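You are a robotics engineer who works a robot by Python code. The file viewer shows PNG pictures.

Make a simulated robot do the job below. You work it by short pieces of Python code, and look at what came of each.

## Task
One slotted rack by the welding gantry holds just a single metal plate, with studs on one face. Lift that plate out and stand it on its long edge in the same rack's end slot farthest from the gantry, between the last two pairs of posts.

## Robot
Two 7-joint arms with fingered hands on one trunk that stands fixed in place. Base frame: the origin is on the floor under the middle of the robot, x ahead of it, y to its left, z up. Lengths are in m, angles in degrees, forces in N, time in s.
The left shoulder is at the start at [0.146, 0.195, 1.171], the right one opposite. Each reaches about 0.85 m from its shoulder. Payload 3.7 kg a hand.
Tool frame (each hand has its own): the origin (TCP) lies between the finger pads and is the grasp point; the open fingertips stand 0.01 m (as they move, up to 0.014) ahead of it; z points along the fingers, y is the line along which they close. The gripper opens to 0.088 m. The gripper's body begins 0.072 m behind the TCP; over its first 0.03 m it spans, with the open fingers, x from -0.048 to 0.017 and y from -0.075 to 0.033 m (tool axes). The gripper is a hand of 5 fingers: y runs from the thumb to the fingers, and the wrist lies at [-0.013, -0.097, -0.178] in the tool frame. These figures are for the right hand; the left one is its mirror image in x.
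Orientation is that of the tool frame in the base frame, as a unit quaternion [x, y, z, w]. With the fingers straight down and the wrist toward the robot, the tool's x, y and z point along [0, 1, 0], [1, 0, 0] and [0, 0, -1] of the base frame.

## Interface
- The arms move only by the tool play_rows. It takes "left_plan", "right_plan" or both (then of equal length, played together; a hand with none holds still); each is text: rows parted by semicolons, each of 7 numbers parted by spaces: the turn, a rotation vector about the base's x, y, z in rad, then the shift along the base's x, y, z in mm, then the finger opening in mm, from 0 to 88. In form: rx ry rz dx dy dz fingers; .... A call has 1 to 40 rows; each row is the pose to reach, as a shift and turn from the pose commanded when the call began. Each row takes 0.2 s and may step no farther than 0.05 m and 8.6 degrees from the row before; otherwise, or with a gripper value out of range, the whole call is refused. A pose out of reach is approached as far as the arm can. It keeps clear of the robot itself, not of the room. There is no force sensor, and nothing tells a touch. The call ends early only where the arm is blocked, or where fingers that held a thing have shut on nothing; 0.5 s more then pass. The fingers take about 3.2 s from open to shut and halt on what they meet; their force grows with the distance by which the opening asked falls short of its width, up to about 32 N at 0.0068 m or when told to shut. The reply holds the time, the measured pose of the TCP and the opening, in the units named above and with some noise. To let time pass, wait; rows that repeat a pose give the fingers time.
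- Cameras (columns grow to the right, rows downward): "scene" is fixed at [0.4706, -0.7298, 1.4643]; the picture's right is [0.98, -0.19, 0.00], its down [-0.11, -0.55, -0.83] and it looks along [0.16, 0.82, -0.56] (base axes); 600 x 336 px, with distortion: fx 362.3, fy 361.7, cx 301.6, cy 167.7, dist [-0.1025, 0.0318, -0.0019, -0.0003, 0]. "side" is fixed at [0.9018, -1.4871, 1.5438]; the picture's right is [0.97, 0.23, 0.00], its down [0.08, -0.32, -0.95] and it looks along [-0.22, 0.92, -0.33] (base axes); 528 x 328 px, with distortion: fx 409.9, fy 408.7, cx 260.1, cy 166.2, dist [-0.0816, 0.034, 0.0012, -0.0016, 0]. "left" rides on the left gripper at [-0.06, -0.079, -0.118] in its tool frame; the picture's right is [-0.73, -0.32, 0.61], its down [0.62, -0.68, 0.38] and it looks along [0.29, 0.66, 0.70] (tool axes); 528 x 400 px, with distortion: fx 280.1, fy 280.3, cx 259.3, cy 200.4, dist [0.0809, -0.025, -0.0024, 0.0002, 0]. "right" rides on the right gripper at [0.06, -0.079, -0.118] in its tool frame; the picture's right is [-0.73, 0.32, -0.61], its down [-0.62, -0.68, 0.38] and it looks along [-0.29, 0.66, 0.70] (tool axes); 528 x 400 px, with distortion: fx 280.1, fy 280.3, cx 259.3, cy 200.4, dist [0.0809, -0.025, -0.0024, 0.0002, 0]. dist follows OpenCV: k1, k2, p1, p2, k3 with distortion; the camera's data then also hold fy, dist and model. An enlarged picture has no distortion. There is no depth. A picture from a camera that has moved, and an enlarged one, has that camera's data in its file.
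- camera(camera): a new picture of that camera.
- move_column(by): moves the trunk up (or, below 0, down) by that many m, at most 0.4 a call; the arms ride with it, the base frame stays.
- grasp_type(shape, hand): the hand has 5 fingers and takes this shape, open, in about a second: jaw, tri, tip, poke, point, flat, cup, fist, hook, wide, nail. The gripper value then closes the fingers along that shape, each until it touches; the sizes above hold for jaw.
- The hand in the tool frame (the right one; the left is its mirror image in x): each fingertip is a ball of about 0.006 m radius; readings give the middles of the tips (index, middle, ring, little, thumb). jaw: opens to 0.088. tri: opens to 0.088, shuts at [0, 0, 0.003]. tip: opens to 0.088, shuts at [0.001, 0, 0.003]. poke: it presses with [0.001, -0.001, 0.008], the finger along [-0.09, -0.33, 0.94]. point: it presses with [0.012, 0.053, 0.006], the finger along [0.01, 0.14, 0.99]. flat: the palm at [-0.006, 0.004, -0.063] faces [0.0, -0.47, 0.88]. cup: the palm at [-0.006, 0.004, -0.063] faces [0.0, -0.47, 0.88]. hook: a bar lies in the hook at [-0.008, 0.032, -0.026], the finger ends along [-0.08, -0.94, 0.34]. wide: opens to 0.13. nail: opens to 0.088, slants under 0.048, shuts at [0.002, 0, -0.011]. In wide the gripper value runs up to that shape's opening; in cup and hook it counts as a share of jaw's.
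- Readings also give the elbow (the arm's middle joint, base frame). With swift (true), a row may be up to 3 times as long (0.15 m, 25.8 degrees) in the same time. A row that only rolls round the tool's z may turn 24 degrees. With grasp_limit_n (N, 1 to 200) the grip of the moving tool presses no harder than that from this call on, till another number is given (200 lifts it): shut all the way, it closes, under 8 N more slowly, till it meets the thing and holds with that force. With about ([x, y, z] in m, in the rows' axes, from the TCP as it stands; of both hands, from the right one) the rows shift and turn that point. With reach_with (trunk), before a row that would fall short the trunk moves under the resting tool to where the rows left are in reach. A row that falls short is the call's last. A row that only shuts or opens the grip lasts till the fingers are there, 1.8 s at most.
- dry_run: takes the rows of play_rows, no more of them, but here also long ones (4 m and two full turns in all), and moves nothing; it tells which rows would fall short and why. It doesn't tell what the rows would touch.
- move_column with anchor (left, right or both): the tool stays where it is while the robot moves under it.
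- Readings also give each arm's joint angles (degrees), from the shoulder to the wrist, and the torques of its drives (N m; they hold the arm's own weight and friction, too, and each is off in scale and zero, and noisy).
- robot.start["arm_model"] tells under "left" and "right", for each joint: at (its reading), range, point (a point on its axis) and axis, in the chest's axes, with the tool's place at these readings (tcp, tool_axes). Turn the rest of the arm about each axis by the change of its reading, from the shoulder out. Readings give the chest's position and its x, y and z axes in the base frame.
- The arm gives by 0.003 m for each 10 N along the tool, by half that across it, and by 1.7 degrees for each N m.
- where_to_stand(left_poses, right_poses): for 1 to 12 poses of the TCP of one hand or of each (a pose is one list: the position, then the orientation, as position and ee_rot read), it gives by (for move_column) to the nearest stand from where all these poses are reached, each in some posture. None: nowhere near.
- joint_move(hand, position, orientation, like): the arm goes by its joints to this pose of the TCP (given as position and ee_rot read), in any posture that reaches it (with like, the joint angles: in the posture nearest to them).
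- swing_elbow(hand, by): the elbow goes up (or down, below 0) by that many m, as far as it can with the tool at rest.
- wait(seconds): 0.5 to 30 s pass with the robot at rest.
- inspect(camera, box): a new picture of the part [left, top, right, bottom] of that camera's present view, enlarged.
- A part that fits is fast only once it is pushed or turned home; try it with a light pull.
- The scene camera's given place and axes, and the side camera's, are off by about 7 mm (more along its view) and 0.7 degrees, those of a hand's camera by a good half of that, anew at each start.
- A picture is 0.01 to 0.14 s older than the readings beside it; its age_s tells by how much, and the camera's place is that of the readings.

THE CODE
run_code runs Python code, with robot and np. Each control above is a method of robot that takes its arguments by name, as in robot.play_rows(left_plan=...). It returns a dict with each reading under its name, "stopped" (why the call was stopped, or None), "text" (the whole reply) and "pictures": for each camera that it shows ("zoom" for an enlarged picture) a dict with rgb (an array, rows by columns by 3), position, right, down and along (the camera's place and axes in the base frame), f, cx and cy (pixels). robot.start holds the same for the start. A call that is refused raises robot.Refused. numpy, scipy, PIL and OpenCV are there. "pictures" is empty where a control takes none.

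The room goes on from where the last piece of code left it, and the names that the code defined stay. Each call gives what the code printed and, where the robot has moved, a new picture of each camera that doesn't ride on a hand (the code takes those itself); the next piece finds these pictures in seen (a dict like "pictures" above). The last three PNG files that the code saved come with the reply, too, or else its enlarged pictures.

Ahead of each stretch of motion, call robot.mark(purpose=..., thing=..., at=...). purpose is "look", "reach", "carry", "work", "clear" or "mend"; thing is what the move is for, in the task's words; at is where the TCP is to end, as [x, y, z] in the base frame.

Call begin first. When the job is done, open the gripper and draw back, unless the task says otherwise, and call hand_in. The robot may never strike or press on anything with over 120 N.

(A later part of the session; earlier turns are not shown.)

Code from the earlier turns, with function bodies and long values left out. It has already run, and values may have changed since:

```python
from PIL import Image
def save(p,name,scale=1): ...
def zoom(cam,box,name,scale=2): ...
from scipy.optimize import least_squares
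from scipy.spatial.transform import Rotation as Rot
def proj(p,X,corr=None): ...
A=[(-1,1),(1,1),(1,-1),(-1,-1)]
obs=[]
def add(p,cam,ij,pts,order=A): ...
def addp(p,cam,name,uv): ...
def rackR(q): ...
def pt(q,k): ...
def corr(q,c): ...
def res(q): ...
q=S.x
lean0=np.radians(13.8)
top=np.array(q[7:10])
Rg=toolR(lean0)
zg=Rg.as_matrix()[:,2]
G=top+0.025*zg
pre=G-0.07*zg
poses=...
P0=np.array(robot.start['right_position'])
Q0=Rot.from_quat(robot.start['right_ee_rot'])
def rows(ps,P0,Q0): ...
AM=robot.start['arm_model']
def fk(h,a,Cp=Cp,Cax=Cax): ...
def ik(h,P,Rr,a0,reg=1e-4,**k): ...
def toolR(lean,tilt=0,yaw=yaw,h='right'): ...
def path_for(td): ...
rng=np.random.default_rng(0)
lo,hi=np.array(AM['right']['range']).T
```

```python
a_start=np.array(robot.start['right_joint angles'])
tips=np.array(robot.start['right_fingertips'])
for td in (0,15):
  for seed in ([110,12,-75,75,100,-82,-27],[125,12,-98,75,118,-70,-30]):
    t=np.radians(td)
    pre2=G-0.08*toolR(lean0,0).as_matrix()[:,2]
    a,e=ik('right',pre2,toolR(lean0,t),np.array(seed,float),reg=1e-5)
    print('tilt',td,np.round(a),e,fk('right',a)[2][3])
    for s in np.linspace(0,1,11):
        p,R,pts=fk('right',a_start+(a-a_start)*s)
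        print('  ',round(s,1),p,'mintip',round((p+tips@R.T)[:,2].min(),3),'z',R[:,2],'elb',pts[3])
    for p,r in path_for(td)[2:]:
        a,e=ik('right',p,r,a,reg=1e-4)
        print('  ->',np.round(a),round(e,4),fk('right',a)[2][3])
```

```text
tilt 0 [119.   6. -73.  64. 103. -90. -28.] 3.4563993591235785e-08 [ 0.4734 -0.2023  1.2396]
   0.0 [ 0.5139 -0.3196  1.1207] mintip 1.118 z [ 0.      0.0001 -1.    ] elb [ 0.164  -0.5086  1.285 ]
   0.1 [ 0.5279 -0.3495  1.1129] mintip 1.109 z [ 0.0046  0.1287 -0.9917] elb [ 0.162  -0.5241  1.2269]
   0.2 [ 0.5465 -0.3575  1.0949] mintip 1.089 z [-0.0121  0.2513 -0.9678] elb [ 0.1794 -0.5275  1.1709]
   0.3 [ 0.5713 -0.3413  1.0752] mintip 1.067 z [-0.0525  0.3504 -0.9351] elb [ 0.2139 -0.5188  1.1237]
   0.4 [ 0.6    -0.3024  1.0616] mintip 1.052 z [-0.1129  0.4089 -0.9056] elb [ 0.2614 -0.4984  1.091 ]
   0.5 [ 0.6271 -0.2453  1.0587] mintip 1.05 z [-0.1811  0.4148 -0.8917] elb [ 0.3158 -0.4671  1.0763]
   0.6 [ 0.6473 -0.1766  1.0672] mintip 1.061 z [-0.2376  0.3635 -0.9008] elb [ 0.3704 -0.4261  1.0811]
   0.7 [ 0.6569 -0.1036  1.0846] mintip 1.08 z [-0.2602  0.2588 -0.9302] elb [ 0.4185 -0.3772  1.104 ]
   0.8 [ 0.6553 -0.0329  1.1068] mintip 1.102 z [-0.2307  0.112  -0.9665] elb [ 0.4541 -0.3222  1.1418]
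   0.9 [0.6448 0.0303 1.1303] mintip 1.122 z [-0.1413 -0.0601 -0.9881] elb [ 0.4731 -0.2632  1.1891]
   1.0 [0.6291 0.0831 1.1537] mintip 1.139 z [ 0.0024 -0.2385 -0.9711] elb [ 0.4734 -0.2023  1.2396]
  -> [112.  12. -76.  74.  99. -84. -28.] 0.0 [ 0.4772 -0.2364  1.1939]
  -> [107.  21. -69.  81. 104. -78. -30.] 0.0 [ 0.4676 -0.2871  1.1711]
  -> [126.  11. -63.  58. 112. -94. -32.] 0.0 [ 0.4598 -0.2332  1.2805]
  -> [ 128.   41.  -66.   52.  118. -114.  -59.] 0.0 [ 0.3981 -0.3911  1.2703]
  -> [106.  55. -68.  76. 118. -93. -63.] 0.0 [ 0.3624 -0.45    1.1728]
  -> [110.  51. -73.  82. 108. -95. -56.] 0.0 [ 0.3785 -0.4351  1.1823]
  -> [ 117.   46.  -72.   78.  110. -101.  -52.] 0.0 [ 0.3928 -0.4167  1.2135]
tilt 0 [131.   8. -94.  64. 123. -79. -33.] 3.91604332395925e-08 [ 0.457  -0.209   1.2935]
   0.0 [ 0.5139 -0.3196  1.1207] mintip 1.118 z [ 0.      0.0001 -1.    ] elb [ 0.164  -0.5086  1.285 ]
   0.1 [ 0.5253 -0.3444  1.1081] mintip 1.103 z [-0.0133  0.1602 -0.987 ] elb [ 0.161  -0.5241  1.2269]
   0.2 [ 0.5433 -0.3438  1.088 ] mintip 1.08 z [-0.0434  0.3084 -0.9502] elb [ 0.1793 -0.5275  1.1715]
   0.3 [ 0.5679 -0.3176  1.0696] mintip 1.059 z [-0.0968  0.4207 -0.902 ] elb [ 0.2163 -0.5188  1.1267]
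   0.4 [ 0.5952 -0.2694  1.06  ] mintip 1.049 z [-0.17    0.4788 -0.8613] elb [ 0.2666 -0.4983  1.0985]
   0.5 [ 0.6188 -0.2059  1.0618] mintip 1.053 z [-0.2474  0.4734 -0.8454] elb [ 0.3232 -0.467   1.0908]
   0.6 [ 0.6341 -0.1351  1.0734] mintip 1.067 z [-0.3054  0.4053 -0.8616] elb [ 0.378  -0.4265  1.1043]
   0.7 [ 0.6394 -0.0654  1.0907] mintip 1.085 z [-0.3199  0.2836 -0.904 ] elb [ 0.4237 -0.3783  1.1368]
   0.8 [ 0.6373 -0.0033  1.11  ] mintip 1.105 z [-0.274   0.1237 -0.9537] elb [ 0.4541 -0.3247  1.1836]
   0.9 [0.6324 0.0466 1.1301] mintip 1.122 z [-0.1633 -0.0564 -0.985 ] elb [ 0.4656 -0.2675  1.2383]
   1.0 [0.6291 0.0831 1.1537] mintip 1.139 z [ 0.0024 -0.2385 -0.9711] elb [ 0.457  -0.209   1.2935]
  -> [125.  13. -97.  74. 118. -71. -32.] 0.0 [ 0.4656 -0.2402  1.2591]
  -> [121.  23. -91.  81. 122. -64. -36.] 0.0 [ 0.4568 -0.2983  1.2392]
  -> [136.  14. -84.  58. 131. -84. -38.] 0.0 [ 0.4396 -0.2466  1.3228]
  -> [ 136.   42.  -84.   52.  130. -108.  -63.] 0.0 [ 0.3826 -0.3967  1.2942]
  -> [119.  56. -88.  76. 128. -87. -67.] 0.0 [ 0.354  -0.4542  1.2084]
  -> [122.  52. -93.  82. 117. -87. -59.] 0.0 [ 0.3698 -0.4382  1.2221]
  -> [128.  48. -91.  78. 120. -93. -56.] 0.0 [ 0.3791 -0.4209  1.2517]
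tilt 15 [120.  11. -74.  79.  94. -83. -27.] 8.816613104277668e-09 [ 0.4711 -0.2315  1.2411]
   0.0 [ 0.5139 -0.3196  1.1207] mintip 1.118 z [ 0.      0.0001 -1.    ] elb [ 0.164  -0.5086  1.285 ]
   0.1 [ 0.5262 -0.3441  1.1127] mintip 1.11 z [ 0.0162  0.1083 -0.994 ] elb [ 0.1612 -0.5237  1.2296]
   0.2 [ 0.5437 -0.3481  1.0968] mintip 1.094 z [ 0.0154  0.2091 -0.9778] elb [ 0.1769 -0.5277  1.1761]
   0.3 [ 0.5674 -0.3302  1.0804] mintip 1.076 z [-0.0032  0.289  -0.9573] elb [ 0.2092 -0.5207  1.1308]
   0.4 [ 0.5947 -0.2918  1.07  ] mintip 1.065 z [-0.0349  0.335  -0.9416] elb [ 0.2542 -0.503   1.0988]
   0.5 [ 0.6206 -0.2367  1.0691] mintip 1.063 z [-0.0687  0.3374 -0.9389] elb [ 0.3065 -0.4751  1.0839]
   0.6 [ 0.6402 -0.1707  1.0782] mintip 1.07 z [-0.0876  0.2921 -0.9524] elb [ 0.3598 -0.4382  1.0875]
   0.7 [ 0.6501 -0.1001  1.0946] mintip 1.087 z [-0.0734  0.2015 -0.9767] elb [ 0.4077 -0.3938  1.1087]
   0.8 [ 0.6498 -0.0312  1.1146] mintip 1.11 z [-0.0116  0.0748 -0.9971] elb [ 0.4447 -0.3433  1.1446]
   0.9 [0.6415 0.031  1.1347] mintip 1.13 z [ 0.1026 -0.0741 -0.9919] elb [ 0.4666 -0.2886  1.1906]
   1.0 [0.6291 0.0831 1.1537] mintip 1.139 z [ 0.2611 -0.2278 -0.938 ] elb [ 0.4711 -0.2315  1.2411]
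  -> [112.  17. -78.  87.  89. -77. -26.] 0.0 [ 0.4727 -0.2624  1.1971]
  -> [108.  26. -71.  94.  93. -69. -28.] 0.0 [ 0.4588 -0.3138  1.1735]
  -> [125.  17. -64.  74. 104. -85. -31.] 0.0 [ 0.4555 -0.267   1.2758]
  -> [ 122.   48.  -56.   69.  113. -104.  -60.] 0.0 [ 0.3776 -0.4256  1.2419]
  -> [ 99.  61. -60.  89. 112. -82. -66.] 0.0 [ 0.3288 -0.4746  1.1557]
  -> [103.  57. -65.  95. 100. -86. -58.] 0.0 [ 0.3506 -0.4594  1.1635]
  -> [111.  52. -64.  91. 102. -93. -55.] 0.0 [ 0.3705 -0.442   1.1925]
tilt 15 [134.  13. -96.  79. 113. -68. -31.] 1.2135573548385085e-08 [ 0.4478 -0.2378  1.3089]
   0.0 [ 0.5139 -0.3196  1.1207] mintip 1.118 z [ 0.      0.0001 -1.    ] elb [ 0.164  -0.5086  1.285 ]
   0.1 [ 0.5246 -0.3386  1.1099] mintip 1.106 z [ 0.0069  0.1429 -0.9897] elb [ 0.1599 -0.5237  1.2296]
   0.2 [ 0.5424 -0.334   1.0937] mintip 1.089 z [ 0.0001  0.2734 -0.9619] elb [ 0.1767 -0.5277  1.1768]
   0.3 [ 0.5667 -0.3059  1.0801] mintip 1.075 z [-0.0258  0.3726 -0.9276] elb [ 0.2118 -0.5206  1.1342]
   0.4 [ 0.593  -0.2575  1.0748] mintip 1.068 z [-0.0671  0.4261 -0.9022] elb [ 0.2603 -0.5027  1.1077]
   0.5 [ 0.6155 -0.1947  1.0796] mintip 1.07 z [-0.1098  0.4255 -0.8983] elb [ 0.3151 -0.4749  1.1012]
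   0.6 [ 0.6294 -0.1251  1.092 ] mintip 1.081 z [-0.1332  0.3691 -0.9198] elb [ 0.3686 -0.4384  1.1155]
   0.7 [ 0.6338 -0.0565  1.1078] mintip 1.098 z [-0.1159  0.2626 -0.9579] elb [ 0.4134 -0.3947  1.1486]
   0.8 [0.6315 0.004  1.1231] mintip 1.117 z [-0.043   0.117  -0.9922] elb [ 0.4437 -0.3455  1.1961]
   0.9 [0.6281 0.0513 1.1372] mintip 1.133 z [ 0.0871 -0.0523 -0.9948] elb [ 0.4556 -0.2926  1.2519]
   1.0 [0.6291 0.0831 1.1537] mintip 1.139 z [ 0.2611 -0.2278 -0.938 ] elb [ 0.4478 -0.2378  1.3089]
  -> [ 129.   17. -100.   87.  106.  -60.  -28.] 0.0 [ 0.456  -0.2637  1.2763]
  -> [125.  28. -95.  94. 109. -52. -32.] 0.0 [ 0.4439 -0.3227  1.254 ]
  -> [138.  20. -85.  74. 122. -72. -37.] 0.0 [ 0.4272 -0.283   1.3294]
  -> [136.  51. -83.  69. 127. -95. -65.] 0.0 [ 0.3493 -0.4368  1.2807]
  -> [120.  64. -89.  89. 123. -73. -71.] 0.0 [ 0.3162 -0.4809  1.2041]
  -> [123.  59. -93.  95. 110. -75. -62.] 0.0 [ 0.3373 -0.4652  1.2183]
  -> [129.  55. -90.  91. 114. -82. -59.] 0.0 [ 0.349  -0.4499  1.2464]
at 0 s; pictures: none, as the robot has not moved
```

```python
TILT=np.radians(15)
W1=np.array([0.629,0.055,1.175])
a_pre,e=ik('right',W1,toolR(lean0,TILT),np.array([130,13,-90,79,110,-70,-31.]),reg=1e-5);print(a_pre,e)
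for d,yw in (([0.01,0.02,0.08],0),([0.02,0.05,0.09],10),([0.03,0.06,0.10],15)):
    a=a_start.copy()
    for s in np.linspace(0,1,6)[1:]:
        a,e=ik('right',P0+np.array(d)*s,Rot.from_euler('z',yw*s,degrees=True)*Q0,a)
    print(d,np.round(a),e)
    print(robot.dry_run(right_plan=rows([(P0+d,Rot.from_euler('z',yw,degrees=True)*Q0,50)],P0,Q0))['text'].split('\n')[0])
    for s in np.linspace(0,1,11):
        p,R,pts=fk('right',a+(a_pre-a)*s)
        print('  ',round(s,1),p,'mintip',round((p+tips@R.T)[:,2].min(),3),'z',R[:,2],'elb',pts[3])
```

```text
[131.9371  16.3662 -89.0566  80.0994 109.5323 -74.0831 -31.1914] 7.271225715685028e-09
[0.01, 0.02, 0.08] [ 21. 119.  22. 121. 103. -64.  43.] 8.136341385134425e-07
every row is in reach
   0.0 [ 0.5227 -0.2994  1.2005] mintip 1.198 z [ 0.0028 -0.     -1.    ] elb [ 0.1681 -0.4795  1.345 ]
   0.1 [ 0.524  -0.3479  1.1944] mintip 1.192 z [ 0.0344  0.1368 -0.99  ] elb [ 0.1491 -0.5077  1.2889]
   0.2 [ 0.5327 -0.3703  1.1732] mintip 1.169 z [ 0.0468  0.2694 -0.9619] elb [ 0.153  -0.5239  1.2296]
   0.3 [ 0.5524 -0.3636  1.1476] mintip 1.142 z [ 0.0333  0.3795 -0.9246] elb [ 0.1789 -0.5275  1.176 ]
   0.4 [ 0.5802 -0.3288  1.1278] mintip 1.12 z [-0.005   0.4494 -0.8933] elb [ 0.2231 -0.5184  1.1364]
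   0.5 [ 0.6089 -0.271   1.1197] mintip 1.109 z [-0.0555  0.4654 -0.8833] elb [ 0.2786 -0.4971  1.1166]
   0.6 [ 0.6307 -0.1985  1.1236] mintip 1.112 z [-0.0954  0.4205 -0.9022] elb [ 0.337  -0.4646  1.1195]
   0.7 [ 0.6411 -0.1211  1.1354] mintip 1.124 z [-0.0977  0.3157 -0.9438] elb [ 0.3896 -0.4227  1.1442]
   0.8 [ 0.6405 -0.0484  1.1493] mintip 1.141 z [-0.0404  0.1605 -0.9862] elb [ 0.4287 -0.3731  1.187 ]
   0.9 [0.6342 0.0119 1.1621] mintip 1.159 z [ 0.0836 -0.028  -0.9961] elb [ 0.449  -0.3181  1.2415]
   1.0 [0.629 0.055 1.175] mintip 1.16 z [ 0.2611 -0.2278 -0.938 ] elb [ 0.4478 -0.26    1.2998]
[0.02, 0.05, 0.09] [ 15. 122.  28. 119. 109. -60.  33.] 1.2878163200242456e-06
every row is in reach
   0.0 [ 0.5327 -0.2694  1.2105] mintip 1.208 z [ 0.0028  0.0005 -1.    ] elb [ 0.1846 -0.4707  1.3559]
   0.1 [ 0.5328 -0.3321  1.2103] mintip 1.206 z [ 0.0502  0.1311 -0.9901] elb [ 0.157  -0.5023  1.3019]
   0.2 [ 0.5378 -0.3673  1.1902] mintip 1.184 z [ 0.0759  0.2644 -0.9614] elb [ 0.153  -0.5216  1.2412]
   0.3 [ 0.5543 -0.37    1.1617] mintip 1.153 z [ 0.0719  0.3821 -0.9213] elb [ 0.1734 -0.5278  1.1839]
   0.4 [ 0.581  -0.3404  1.1371] mintip 1.126 z [ 0.037   0.4645 -0.8848] elb [ 0.2148 -0.5206  1.1395]
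   0.5 [ 0.6105 -0.2836  1.1248] mintip 1.112 z [-0.0179  0.4939 -0.8693] elb [ 0.2702 -0.5003  1.1152]
   0.6 [ 0.6336 -0.2087  1.1262] mintip 1.112 z [-0.0689  0.4589 -0.8858] elb [ 0.3304 -0.4683  1.1149]
   0.7 [ 0.6444 -0.1273  1.1369] mintip 1.123 z [-0.085   0.3568 -0.9303] elb [ 0.3857 -0.426   1.1385]
   0.8 [ 0.643  -0.0507  1.1505] mintip 1.141 z [-0.0387  0.1953 -0.98  ] elb [ 0.4274 -0.3756  1.182 ]
   0.9 [0.6351 0.0119 1.1626] mintip 1.161 z [ 0.0812 -0.008  -0.9967] elb [ 0.4491 -0.3195  1.2387]
   1.0 [0.629 0.055 1.175] mintip 1.16 z [ 0.2611 -0.2278 -0.938 ] elb [ 0.4478 -0.26    1.2998]
[0.03, 0.06, 0.1] [ 12. 123.  31. 115. 113. -59.  27.] 1.6523512623705757e-06
every row is in reach
   0.0 [ 0.5427 -0.2594  1.2205] mintip 1.218 z [ 0.0027  0.0007 -1.    ] elb [ 0.1958 -0.4653  1.3612]
   0.1 [ 0.5406 -0.3309  1.2219] mintip 1.217 z [ 0.0573  0.1267 -0.9903] elb [ 0.1629 -0.4989  1.3091]
   0.2 [ 0.5423 -0.3735  1.2007] mintip 1.193 z [ 0.0892  0.2596 -0.9616] elb [ 0.154  -0.5201  1.2481]
   0.3 [ 0.5564 -0.3812  1.1691] mintip 1.159 z [ 0.09    0.3813 -0.92  ] elb [ 0.1707 -0.5278  1.1888]
   0.4 [ 0.5823 -0.3536  1.1407] mintip 1.129 z [ 0.057   0.4707 -0.8805] elb [ 0.2101 -0.5217  1.1415]
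   0.5 [ 0.6125 -0.2962  1.1255] mintip 1.111 z [-0.      0.5078 -0.8614] elb [ 0.2651 -0.5022  1.1144]
   0.6 [ 0.6367 -0.2188  1.1256] mintip 1.11 z [-0.057   0.4787 -0.8761] elb [ 0.3264 -0.4704  1.1122]
   0.7 [ 0.6478 -0.1339  1.1363] mintip 1.121 z [-0.0806  0.3785 -0.9221] elb [ 0.3833 -0.4279  1.135 ]
   0.8 [ 0.6457 -0.0539  1.1504] mintip 1.14 z [-0.0401  0.2138 -0.976 ] elb [ 0.4265 -0.3771  1.179 ]
   0.9 [0.6364 0.0111 1.1628] mintip 1.161 z [ 0.0784  0.0028 -0.9969] elb [ 0.4491 -0.3202  1.237 ]
   1.0 [0.629 0.055 1.175] mintip 1.16 z [ 0.2611 -0.2278 -0.938 ] elb [ 0.4478 -0.26    1.2998]
at 0 s; pictures: scene, side
```

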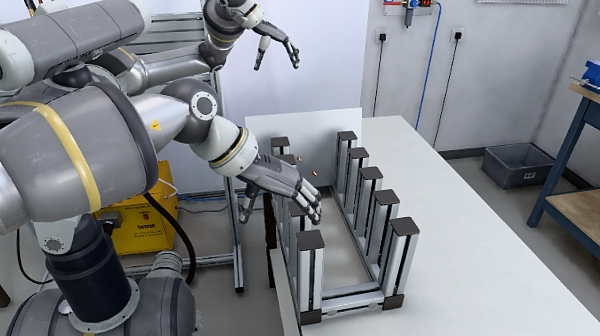

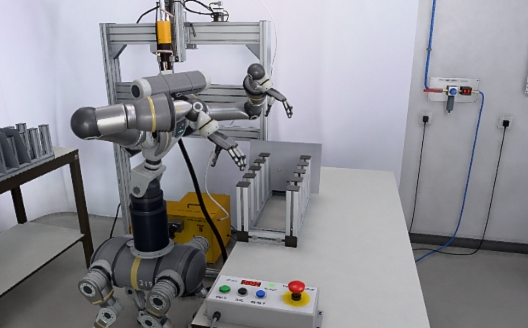

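```python
W1=np.array([0.629,0.068,1.16]);RW1=toolR(lean0,TILT)
a_pre,e=ik('right',W1,RW1,np.array([132,14,-92,79,110,-70,-31.]),reg=1e-5);print(a_pre,e)
robot.mark(purpose='reach',thing='metal plate with studs',at=[float(v) for v in G])
d=np.array([0.01,0.02,0.09])
r=robot.play_rows(right_plan=rows([(P0+d*s,Q0,g) for s,g in((0.12,82),(0.38,76),(0.68,70),(0.9,65),(1,60))],P0,Q0))
print(r['text'])
a=np.array(r['right_joint angles'])
mins=[]
for s in np.linspace(0,1,21):
    p,R,pts=fk('right',a+(a_pre-a)*s); mins.append((p+tips@R.T)[:,2].min())
print(min(mins))
if r['stopped'] is None and min(mins)>1.095:
    try:
        r=robot.joint_move(hand='right',position=[float(v) for v in W1],orientation=[float(v) for v in RW1.as_quat()],like=[float(v) for v in a_pre])
        print(r['text'])
        R1=robot.camera(camera='right')['pictures']['right'];save(R1,'R1.png',2)
        L1=robot.camera(camera='left')['pictures']['left'];save(L1,'L1.png',2)
    except robot.Refused as ex: print('refused',ex)
```

```text
[132.6721  14.8452 -92.5589  80.2152 110.6721 -70.5834 -30.7177] 3.3435171336484447e-08
clock: 1.5
left_position: [0.5765, 0.1795, 1.18]
left_ee_rot: [0.707, 0.707, 0.0, 0.0]
left_finger_gap: 0.0877
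left_shape: jaw
left_fingertips: [[-0.0054, 0.0492, 0.002], [0.0092, 0.0497, 0.0025], [0.0234, 0.0508, 0.0], [0.0364, 0.0477, -0.016], [0.0002, -0.0498, 0.0008]]
left_joint angles: [99.4, 43.1, -40.5, 117.9, 65.6, -115.2, 54.7]
left_joint torques: [10.19, 1.58, 6.84, -0.84, -0.21, 0.48, -0.06]
left_elbow: [0.4021, 0.4073, 1.1505]
right_position: [0.5237, -0.3008, 1.2116]
right_ee_rot: [0.707, 0.707, 0.001, 0.001]
right_finger_gap: 0.0691
right_shape: jaw
right_fingertips: [[0.0054, 0.0454, 0.0043], [-0.0095, 0.0357, 0.0034], [-0.0231, 0.0375, 0.0002], [-0.0364, 0.0376, -0.0112], [0.0002, -0.0392, 0.0029]]
right_joint angles: [20.8, 120.4, 22.8, 119.5, 105.0, -64.7, 41.2]
right_joint torques: [7.44, 9.87, 7.32, -4.22, -0.32, 0.24, 0.06]
right_elbow: [0.1666, -0.4791, 1.3505]
right joints allow a turn about the tool's z of: [120.0, -160.0]
trunk travel left (down, up): [-0.192, 0.224]
chest position: [0.1275, 0.0, 1.1775]
chest axes: [[0.9461, 0.0, -0.3239], [0.0, 1.0, 0.0], [0.3239, 0.0, 0.9461]]
1.10619083539104
clock: 6.1
left_position: [0.5763, 0.1797, 1.1802]
left_ee_rot: [0.707, 0.707, 0.0, 0.0]
left_finger_gap: 0.0877
left_shape: jaw
left_fingertips: [[-0.0054, 0.0492, 0.002], [0.0092, 0.0497, 0.0025], [0.0234, 0.0508, 0.0], [0.0364, 0.0477, -0.016], [0.0002, -0.0498, 0.0008]]
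left_joint angles: [99.4, 43.2, -40.7, 117.8, 65.6, -115.0, 54.8]
left_joint torques: [10.57, 1.66, 6.97, -0.3, -0.15, 0.47, -0.09]
left_elbow: [0.401, 0.4098, 1.1489]
right_position: [0.629, 0.0685, 1.1603]
right_ee_rot: [-0.02, 0.984, -0.118, 0.13]
right_finger_gap: 0.0622
right_shape: jaw
right_fingertips: [[0.0056, 0.0356, 0.0036], [-0.0095, 0.0357, 0.0034], [-0.0231, 0.0375, 0.0002], [-0.0364, 0.0376, -0.0112], [-0.0007, -0.0359, 0.0031]]
right_joint angles: [131.8, 14.9, -91.3, 80.1, 109.6, -71.3, -30.5]
right_joint torques: [16.71, 1.34, 8.65, -2.34, 0.02, 0.34, 0.13]
right_elbow: [0.4474, -0.2502, 1.2974]
trunk travel left (down, up): [-0.192, 0.224]
chest position: [0.127, 0.0, 1.1778]
chest axes: [[0.9465, 0.0, -0.3228], [0.0, 1.0, 0.0], [0.3228, 0.0, 0.9465]]
at 6 s; pictures: scene, side, R1.png, L1.png
```

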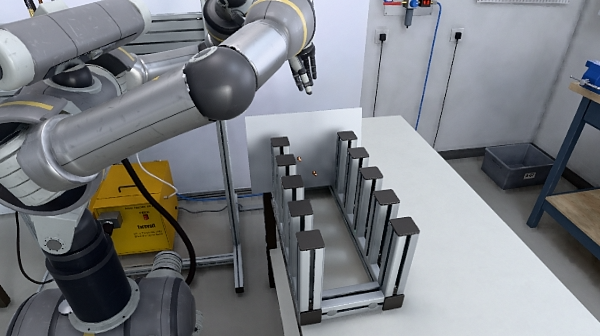

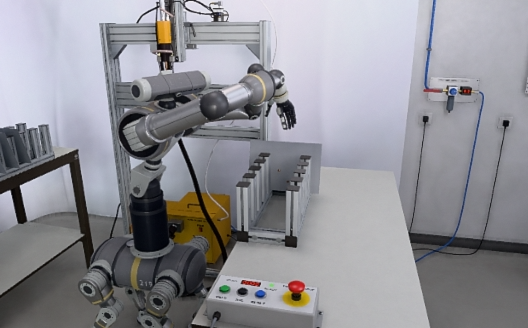

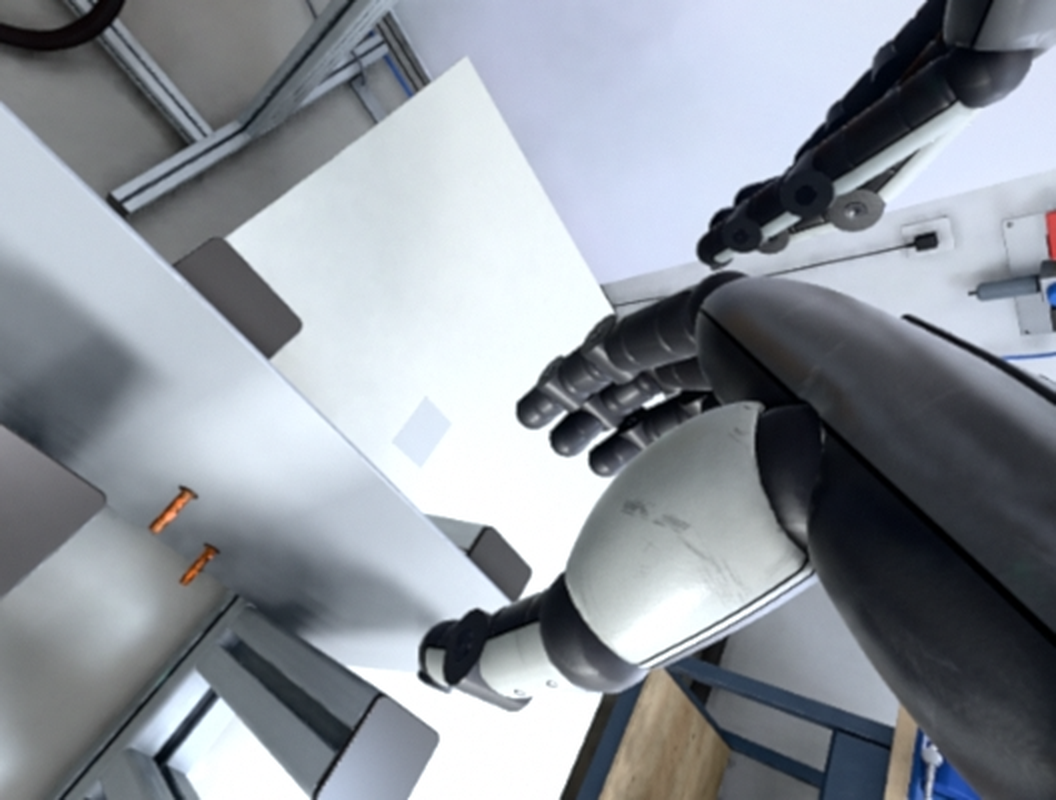

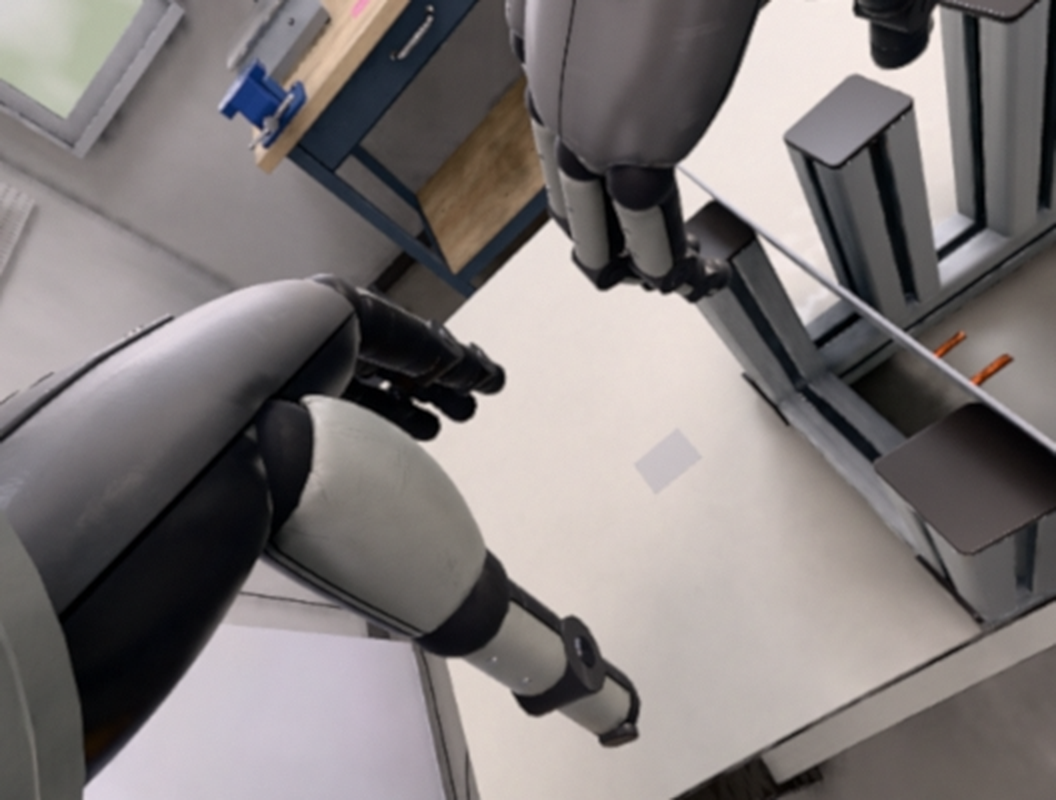

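```python
from PIL import ImageDraw
def tipsW(r,h): return np.array(r[h+'_position'])+Rot.from_quat(r[h+'_ee_rot']).apply(np.array(r[h+'_fingertips']))
_pt=pt
def pt(q,k):
    if k[0]=='fix': return k[1]
    return _pt(q,k)
def addf(p,cam,X,uv): obs.append((p,cam,('fix',np.array(X)),(np.array(uv)+0.5)/2-0.5))
add(R1,'right',(5,0),[(219,234),(305,325)]);add(R1,'right',(5,1),[(489,524),(534,571)])
add(R1,'right',(4,0),[None,(109,498)]);add(R1,'right',(4,1),[(383,694),(441,738)])
for uv in [(0,101),(270,360),(430,519),(505,596)]:
    pass
tr=tipsW(r,'right');tl=tipsW(r,'left')
for X,uv in zip(tr,[(534,412),(568,439),(604,461)]): addf(R1,'right',X,uv)
for X,uv in zip(tl,[(488,378),(459,403),(423,423)]): addf(L1,'left',X,uv)
S=least_squares(res,q,loss='soft_l1');q=S.x
print(q[:14]);print(q[14:].reshape(4,6));print(np.sqrt(np.mean(S.fun**2)),np.abs(S.fun).max())
def overlay(p,c,name,extra=[],plate=None,scale=2):
    im=Image.fromarray(p['rgb']);im=im.resize((im.width*scale,im.height*scale),Image.LANCZOS);D=ImageDraw.Draw(im)
    def line(a,b,col):
        X=np.linspace(a,b,15)
        cc=(X-p['position'])@np.array([p['right'],p['down'],p['along']]).T
        X=X[(cc[:,2]>0.02)&(np.hypot(cc[:,0],cc[:,1])<1.4*cc[:,2])]
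        if len(X)>1: D.line([tuple((u+.5)*scale-.5) for u in proj(p,X,corr(q,c))],fill=col)
    for i in range(6):
        for j in range(2):
            for k in range(4): line(pt(q,('cap',(i,j),A[k])),pt(q,('cap',(i,j),A[(k+1)%4])),'lime')
    C=plate if plate is not None else [pt(q,('pl',k)) for k in [(-1,1),(1,1),(1,0),(-1,0)]]
    for k in range(4): line(C[k],C[(k+1)%4],'red')
    for X in extra:
        u=(proj(p,X,corr(q,c))[0]+.5)*scale-.5;rad=0.006*p['f']*scale/((X-p['position'])@p['along'])
        if rad>0: D.ellipse([u[0]-rad,u[1]-rad,u[0]+rad,u[1]+rad],outline='yellow')
    im.save(name)
zg1=robot.inspect(camera='scene',box=[235,60,385,145])['pictures']['zoom']
zg2=robot.inspect(camera='side',box=[235,105,335,167])['pictures']['zoom']
overlay(zg1,'scene','o1.png',tr);overlay(zg2,'side','o2.png',tr);overlay(R1,'right','o3.png',np.r_[tr,tl[:1]])
```

```text
[ 0.6411 -0.3173  0.0141  1.0649  0.0796  0.1594  0.0393  0.6267  0.0681  1.1016  0.0136  0.2489  0.2884  0.1983]
[[-0.0003 -0.012   0.0072 -0.0041  0.007   0.0102]
 [-0.0011 -0.0028  0.006   0.0021  0.0035 -0.004 ]
 [ 0.0014 -0.0003 -0.0042  0.0014 -0.0005  0.002 ]
 [-0.0008  0.002   0.0052 -0.0089 -0.0026  0.01  ]]
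0.9919167775248984 3.884255780757897
at 6 s; pictures: o1.png, o2.png, o3.png
```

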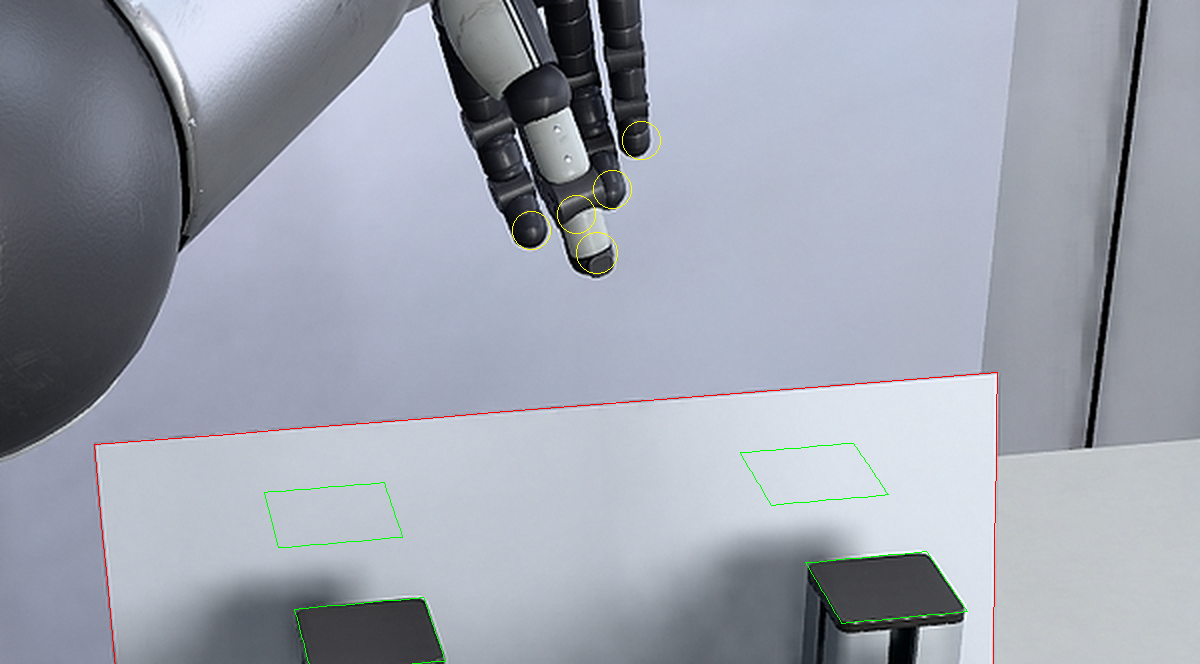

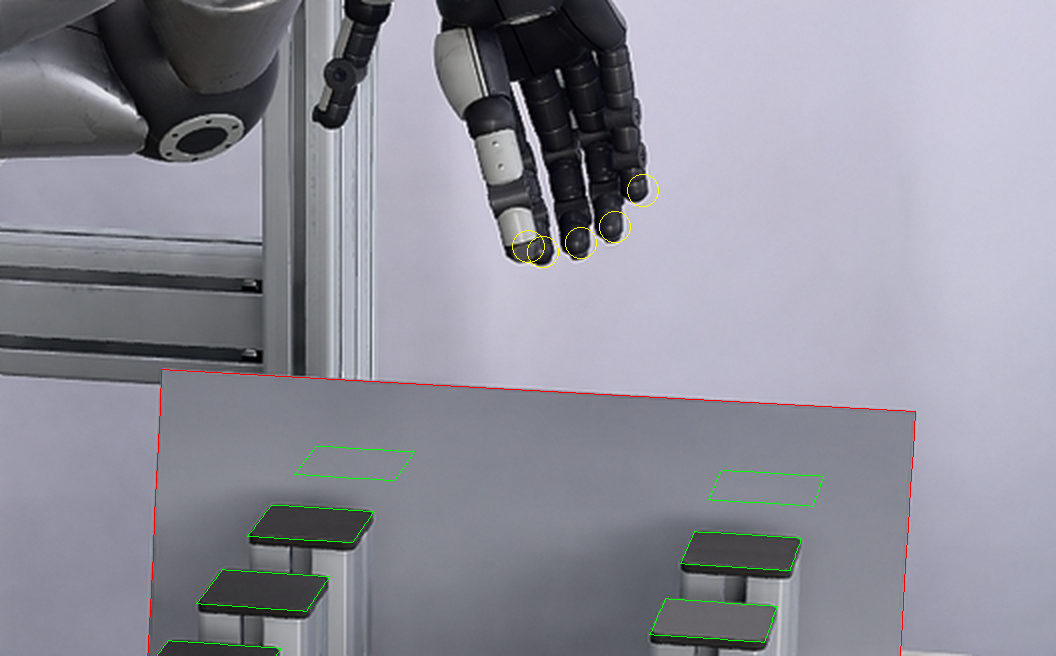

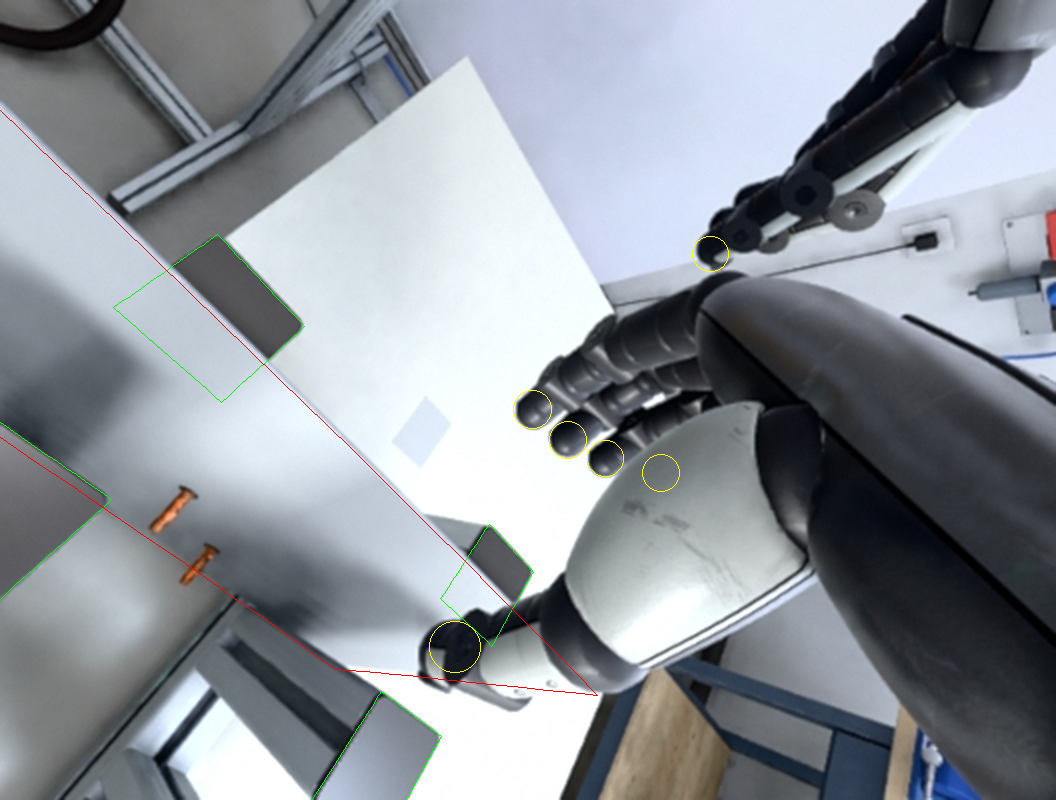

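```python
yaw=0.0125;lean0=np.radians(14.0)
def TR(lean): return toolR(lean,TILT,yaw=yaw)
def PR(lean): return Rot.from_euler('ZX',[yaw,-lean])
top=np.array([0.6275,0.069,1.1012])
G=top+PR(lean0).apply([-0.002,-0.0003,-0.026]);print(G)
cmdP,cmdR=W1.copy(),RW1
def play(ps,**k):
    global cmdP,cmdR
    r=robot.play_rows(right_plan=rows(ps,cmdP,cmdR),**k)
    cmdP,cmdR=np.array(ps[-1][0]),ps[-1][1]
    print('stopped',r['stopped'],'cmd',cmdP,cmdR.as_quat())
    print('\n'.join(l for l in r['text'].split('\n') if not l.startswith('left')))
    return r
lift=[(G,TR(lean0),30),(np.array([0.626,0.041,1.10]),TR(0),0),(np.array([0.626,0.041,1.275]),TR(0),0),(np.array([0.63,-0.278,1.275]),TR(0),0),(np.array([0.63,-0.278,1.09]),TR(0),0),(G+[0.004,-0.32,0],TR(lean0),0),(G+[0.004,-0.31,0.1],TR(lean0),40)]
dr=robot.dry_run(right_plan=rows(lift,cmdP,cmdR))['text'];print(dr)
if 'every row is in reach' in dr:
    robot.mark(purpose='reach',thing='metal plate with studs',at=[float(v) for v in G])
    ps=[(W1+(G-W1)*s,TR(lean0),g) for s,g in((0.1,55),(0.3,50),(0.55,45),(0.78,39),(0.93,33),(1,27))]+[(G,TR(lean0),0)]
    r=play(ps)
    R2=robot.camera(camera='right')['pictures']['right'];overlay(R2,'right','R2.png',tipsW(r,'right'))
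    L2=robot.inspect(camera='left',box=[300,0,528,300])['pictures']['zoom'];save(L2,'L2.png',2)
    zg2=robot.inspect(camera='side',box=[235,115,335,177])['pictures']['zoom'];overlay(zg2,'side','o2.png')
```

```text
[0.6256 0.0624 1.076 ]
every row is in reach
right fingertips at the last pose, as now bent (base frame): [[0.625, -0.214, 1.162], [0.639, -0.213, 1.167], [0.651, -0.21, 1.173], [0.661, -0.206, 1.186], [0.631, -0.283, 1.182]]
stopped None cmd [0.6256 0.0624 1.076 ] [-0.0221  0.9839 -0.12    0.1303]
clock: 9.1
right_position: [0.6264, 0.0656, 1.0753]
right_ee_rot: [-0.021, 0.984, -0.121, 0.13]
right_finger_gap: 0.0
right_shape: jaw
right_fingertips: [[0.005, 0.0012, 0.0036], [-0.0097, 0.0035, 0.0019], [-0.0229, 0.0015, 0.0003], [-0.0375, 0.0024, -0.0097], [0.0005, -0.0089, 0.0029]]
right_joint angles: [125.6, 17.2, -96.0, 87.8, 102.7, -63.4, -26.7]
right_joint torques: [16.72, 1.08, 9.04, -2.18, -0.16, 0.28, 0.08]
right_elbow: [0.4601, -0.2651, 1.2609]
right joints allow a turn about the tool's z of: [120.0, -100.0]
trunk travel left (down, up): [-0.192, 0.224]
chest position: [0.1272, 0.0001, 1.1779]
chest axes: [[0.9465, 0.0, -0.3228], [0.0, 1.0, -0.0001], [0.3228, 0.0001, 0.9465]]
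at 9 s; pictures: scene, side, R2.png, L2.png, o2.png
```

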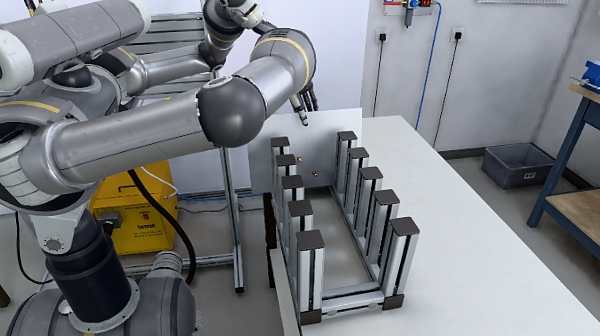

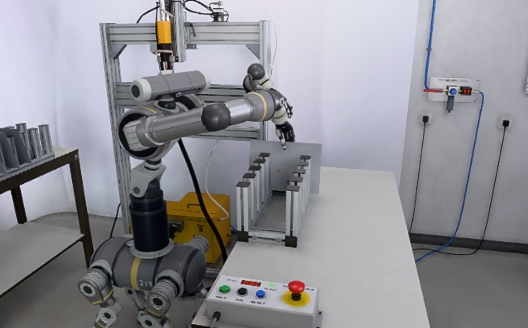

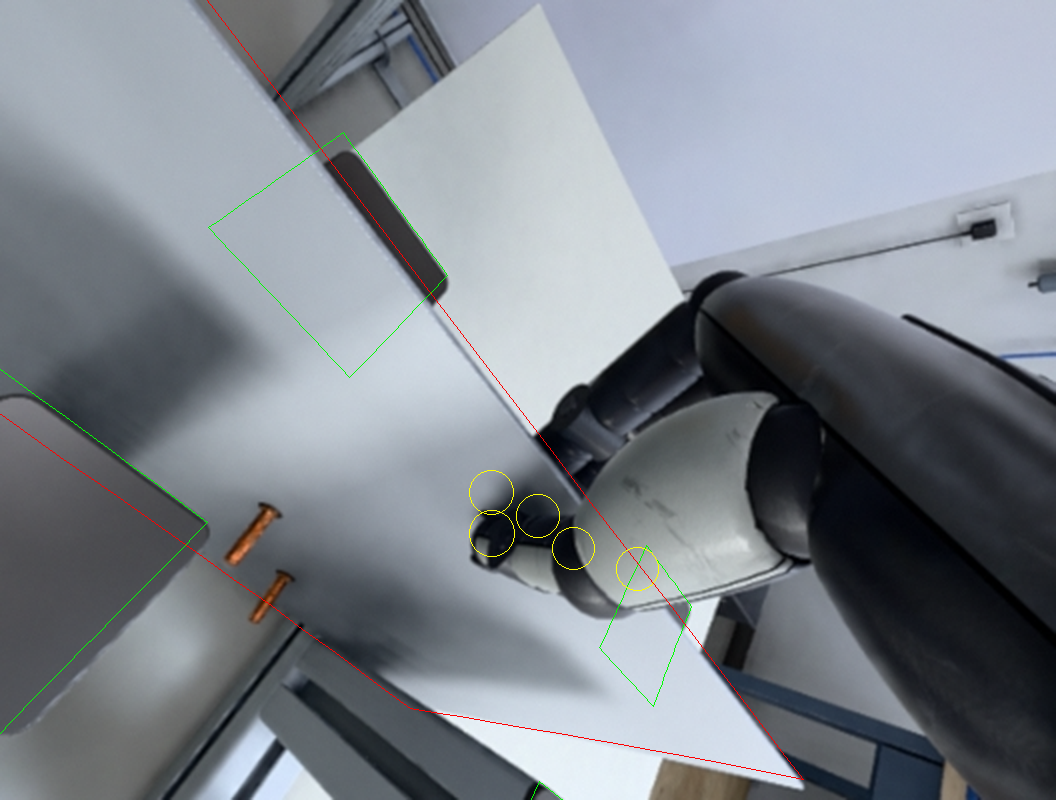

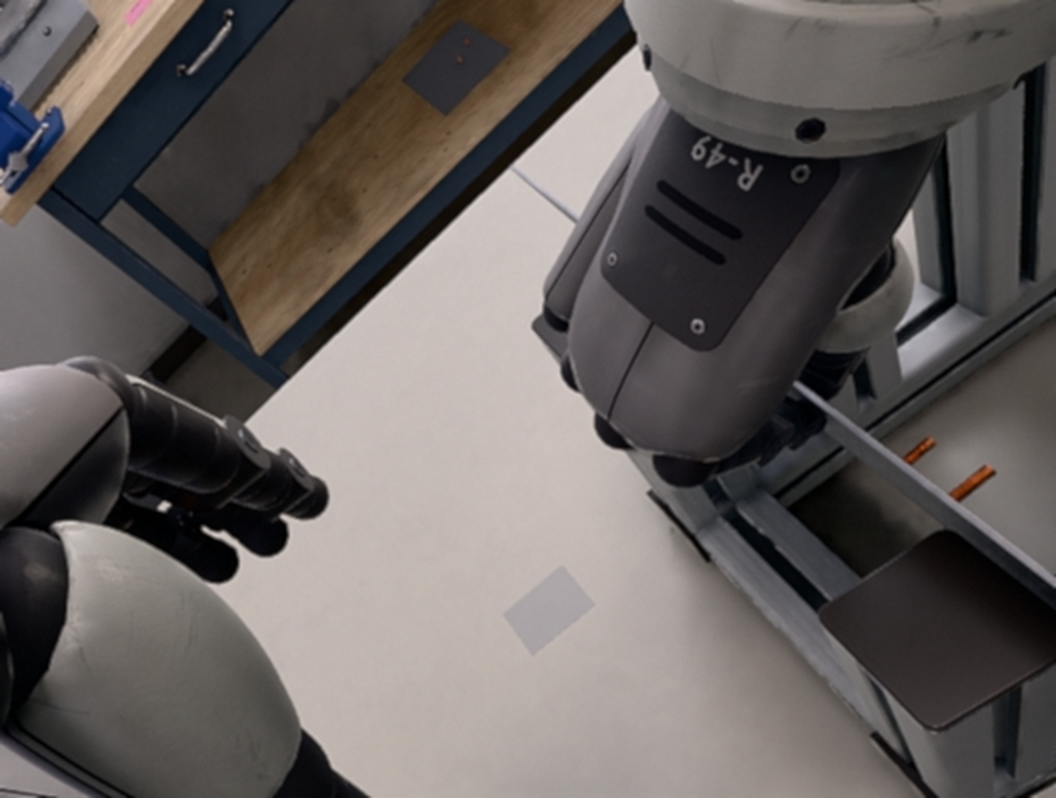

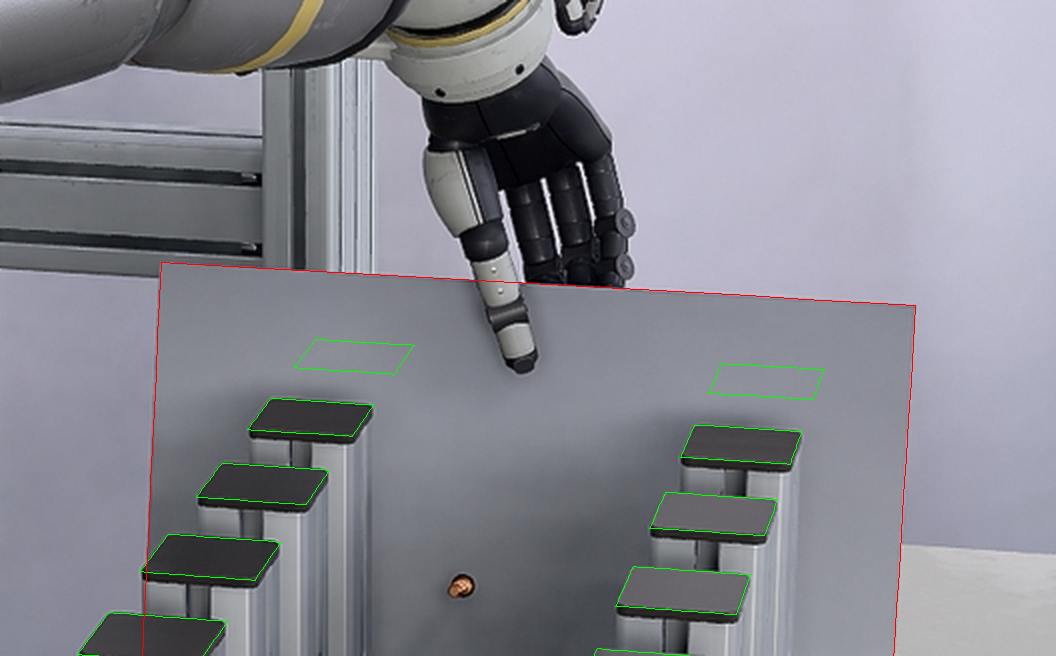

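```python
def slot(i): return (pt(q,('cap',(i,0),(0,0)))+pt(q,('cap',(i+1,0),(0,0)))+pt(q,('cap',(i,1),(0,0)))+pt(q,('cap',(i+1,1),(0,0))))/4
print(slot(4),slot(0))
robot.mark(purpose='carry',thing='metal plate with studs',at=[0.634,-0.255,1.076])
ps=[(np.array([0.626,y,z]),TR(np.radians(l)),0) for y,z,l in((0.059,1.079,12),(0.052,1.083,8),(0.047,1.091,4),(0.0445,1.105,1),(0.0445,1.125,0))]
r=play(ps)
def plate_from_hand(r,lean=None):
    Rh=Rot.from_quat(r['right_ee_rot']);P=np.array(r['right_position'])
    Rp=Rh*TR(0).inv()*PR(0)
    return [P+Rp.apply([0.001+a*0.1445,-0.0035,0.026-(1-b)*0.1988]) for a,b in[(-1,1),(1,1),(1,0),(-1,0)]]
C=plate_from_hand(r);print(np.array(C))
R3=robot.camera(camera='right')['pictures']['right'];overlay(R3,'right','R3.png',plate=C)
L3=robot.inspect(camera='left',box=[300,0,528,300])['pictures']['zoom'];overlay(L3,'left','L3.png',plate=C)
zg3=robot.inspect(camera='side',box=[225,120,345,195])['pictures']['zoom'];overlay(zg3,'side','o2.png',plate=C)
```

```text
[0.6361 0.0407 1.0649] [ 0.6405 -0.2775  1.0649]
stopped None cmd [0.626  0.0445 1.125 ] [-0.0062  0.9914  0.0008  0.1305]
clock: 10.7
right_position: [0.6268, 0.0443, 1.1244]
right_ee_rot: [-0.006, 0.992, 0.001, 0.129]
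right_finger_gap: 0.0
right_shape: jaw
right_fingertips: [[0.0064, 0.0035, 0.0035], [-0.008, 0.002, 0.0014], [-0.023, -0.0009, 0.0001], [-0.0356, -0.0004, -0.0109], [0.0006, -0.0055, 0.0022]]
right_joint angles: [124.4, 27.1, -89.2, 92.3, 108.4, -57.9, -30.3]
right_joint torques: [19.46, -0.43, 11.97, -2.32, 0.02, 1.13, 0.14]
right_elbow: [0.4412, -0.3179, 1.2538]
right joints allow a turn about the tool's z of: [120.0, -140.0]
trunk travel left (down, up): [-0.192, 0.224]
chest position: [0.128, 0.0001, 1.1774]
chest axes: [[0.9459, 0.0, -0.3244], [0.0, 1.0, -0.0001], [0.3244, 0.0001, 0.9459]]
[[0.4834 0.039  1.1509]
 [0.7724 0.0426 1.1499]
 [0.7718 0.0426 0.9511]
 [0.4828 0.0391 0.9521]]
at 11 s; pictures: scene, side, R3.png, L3.png, o2.png
```

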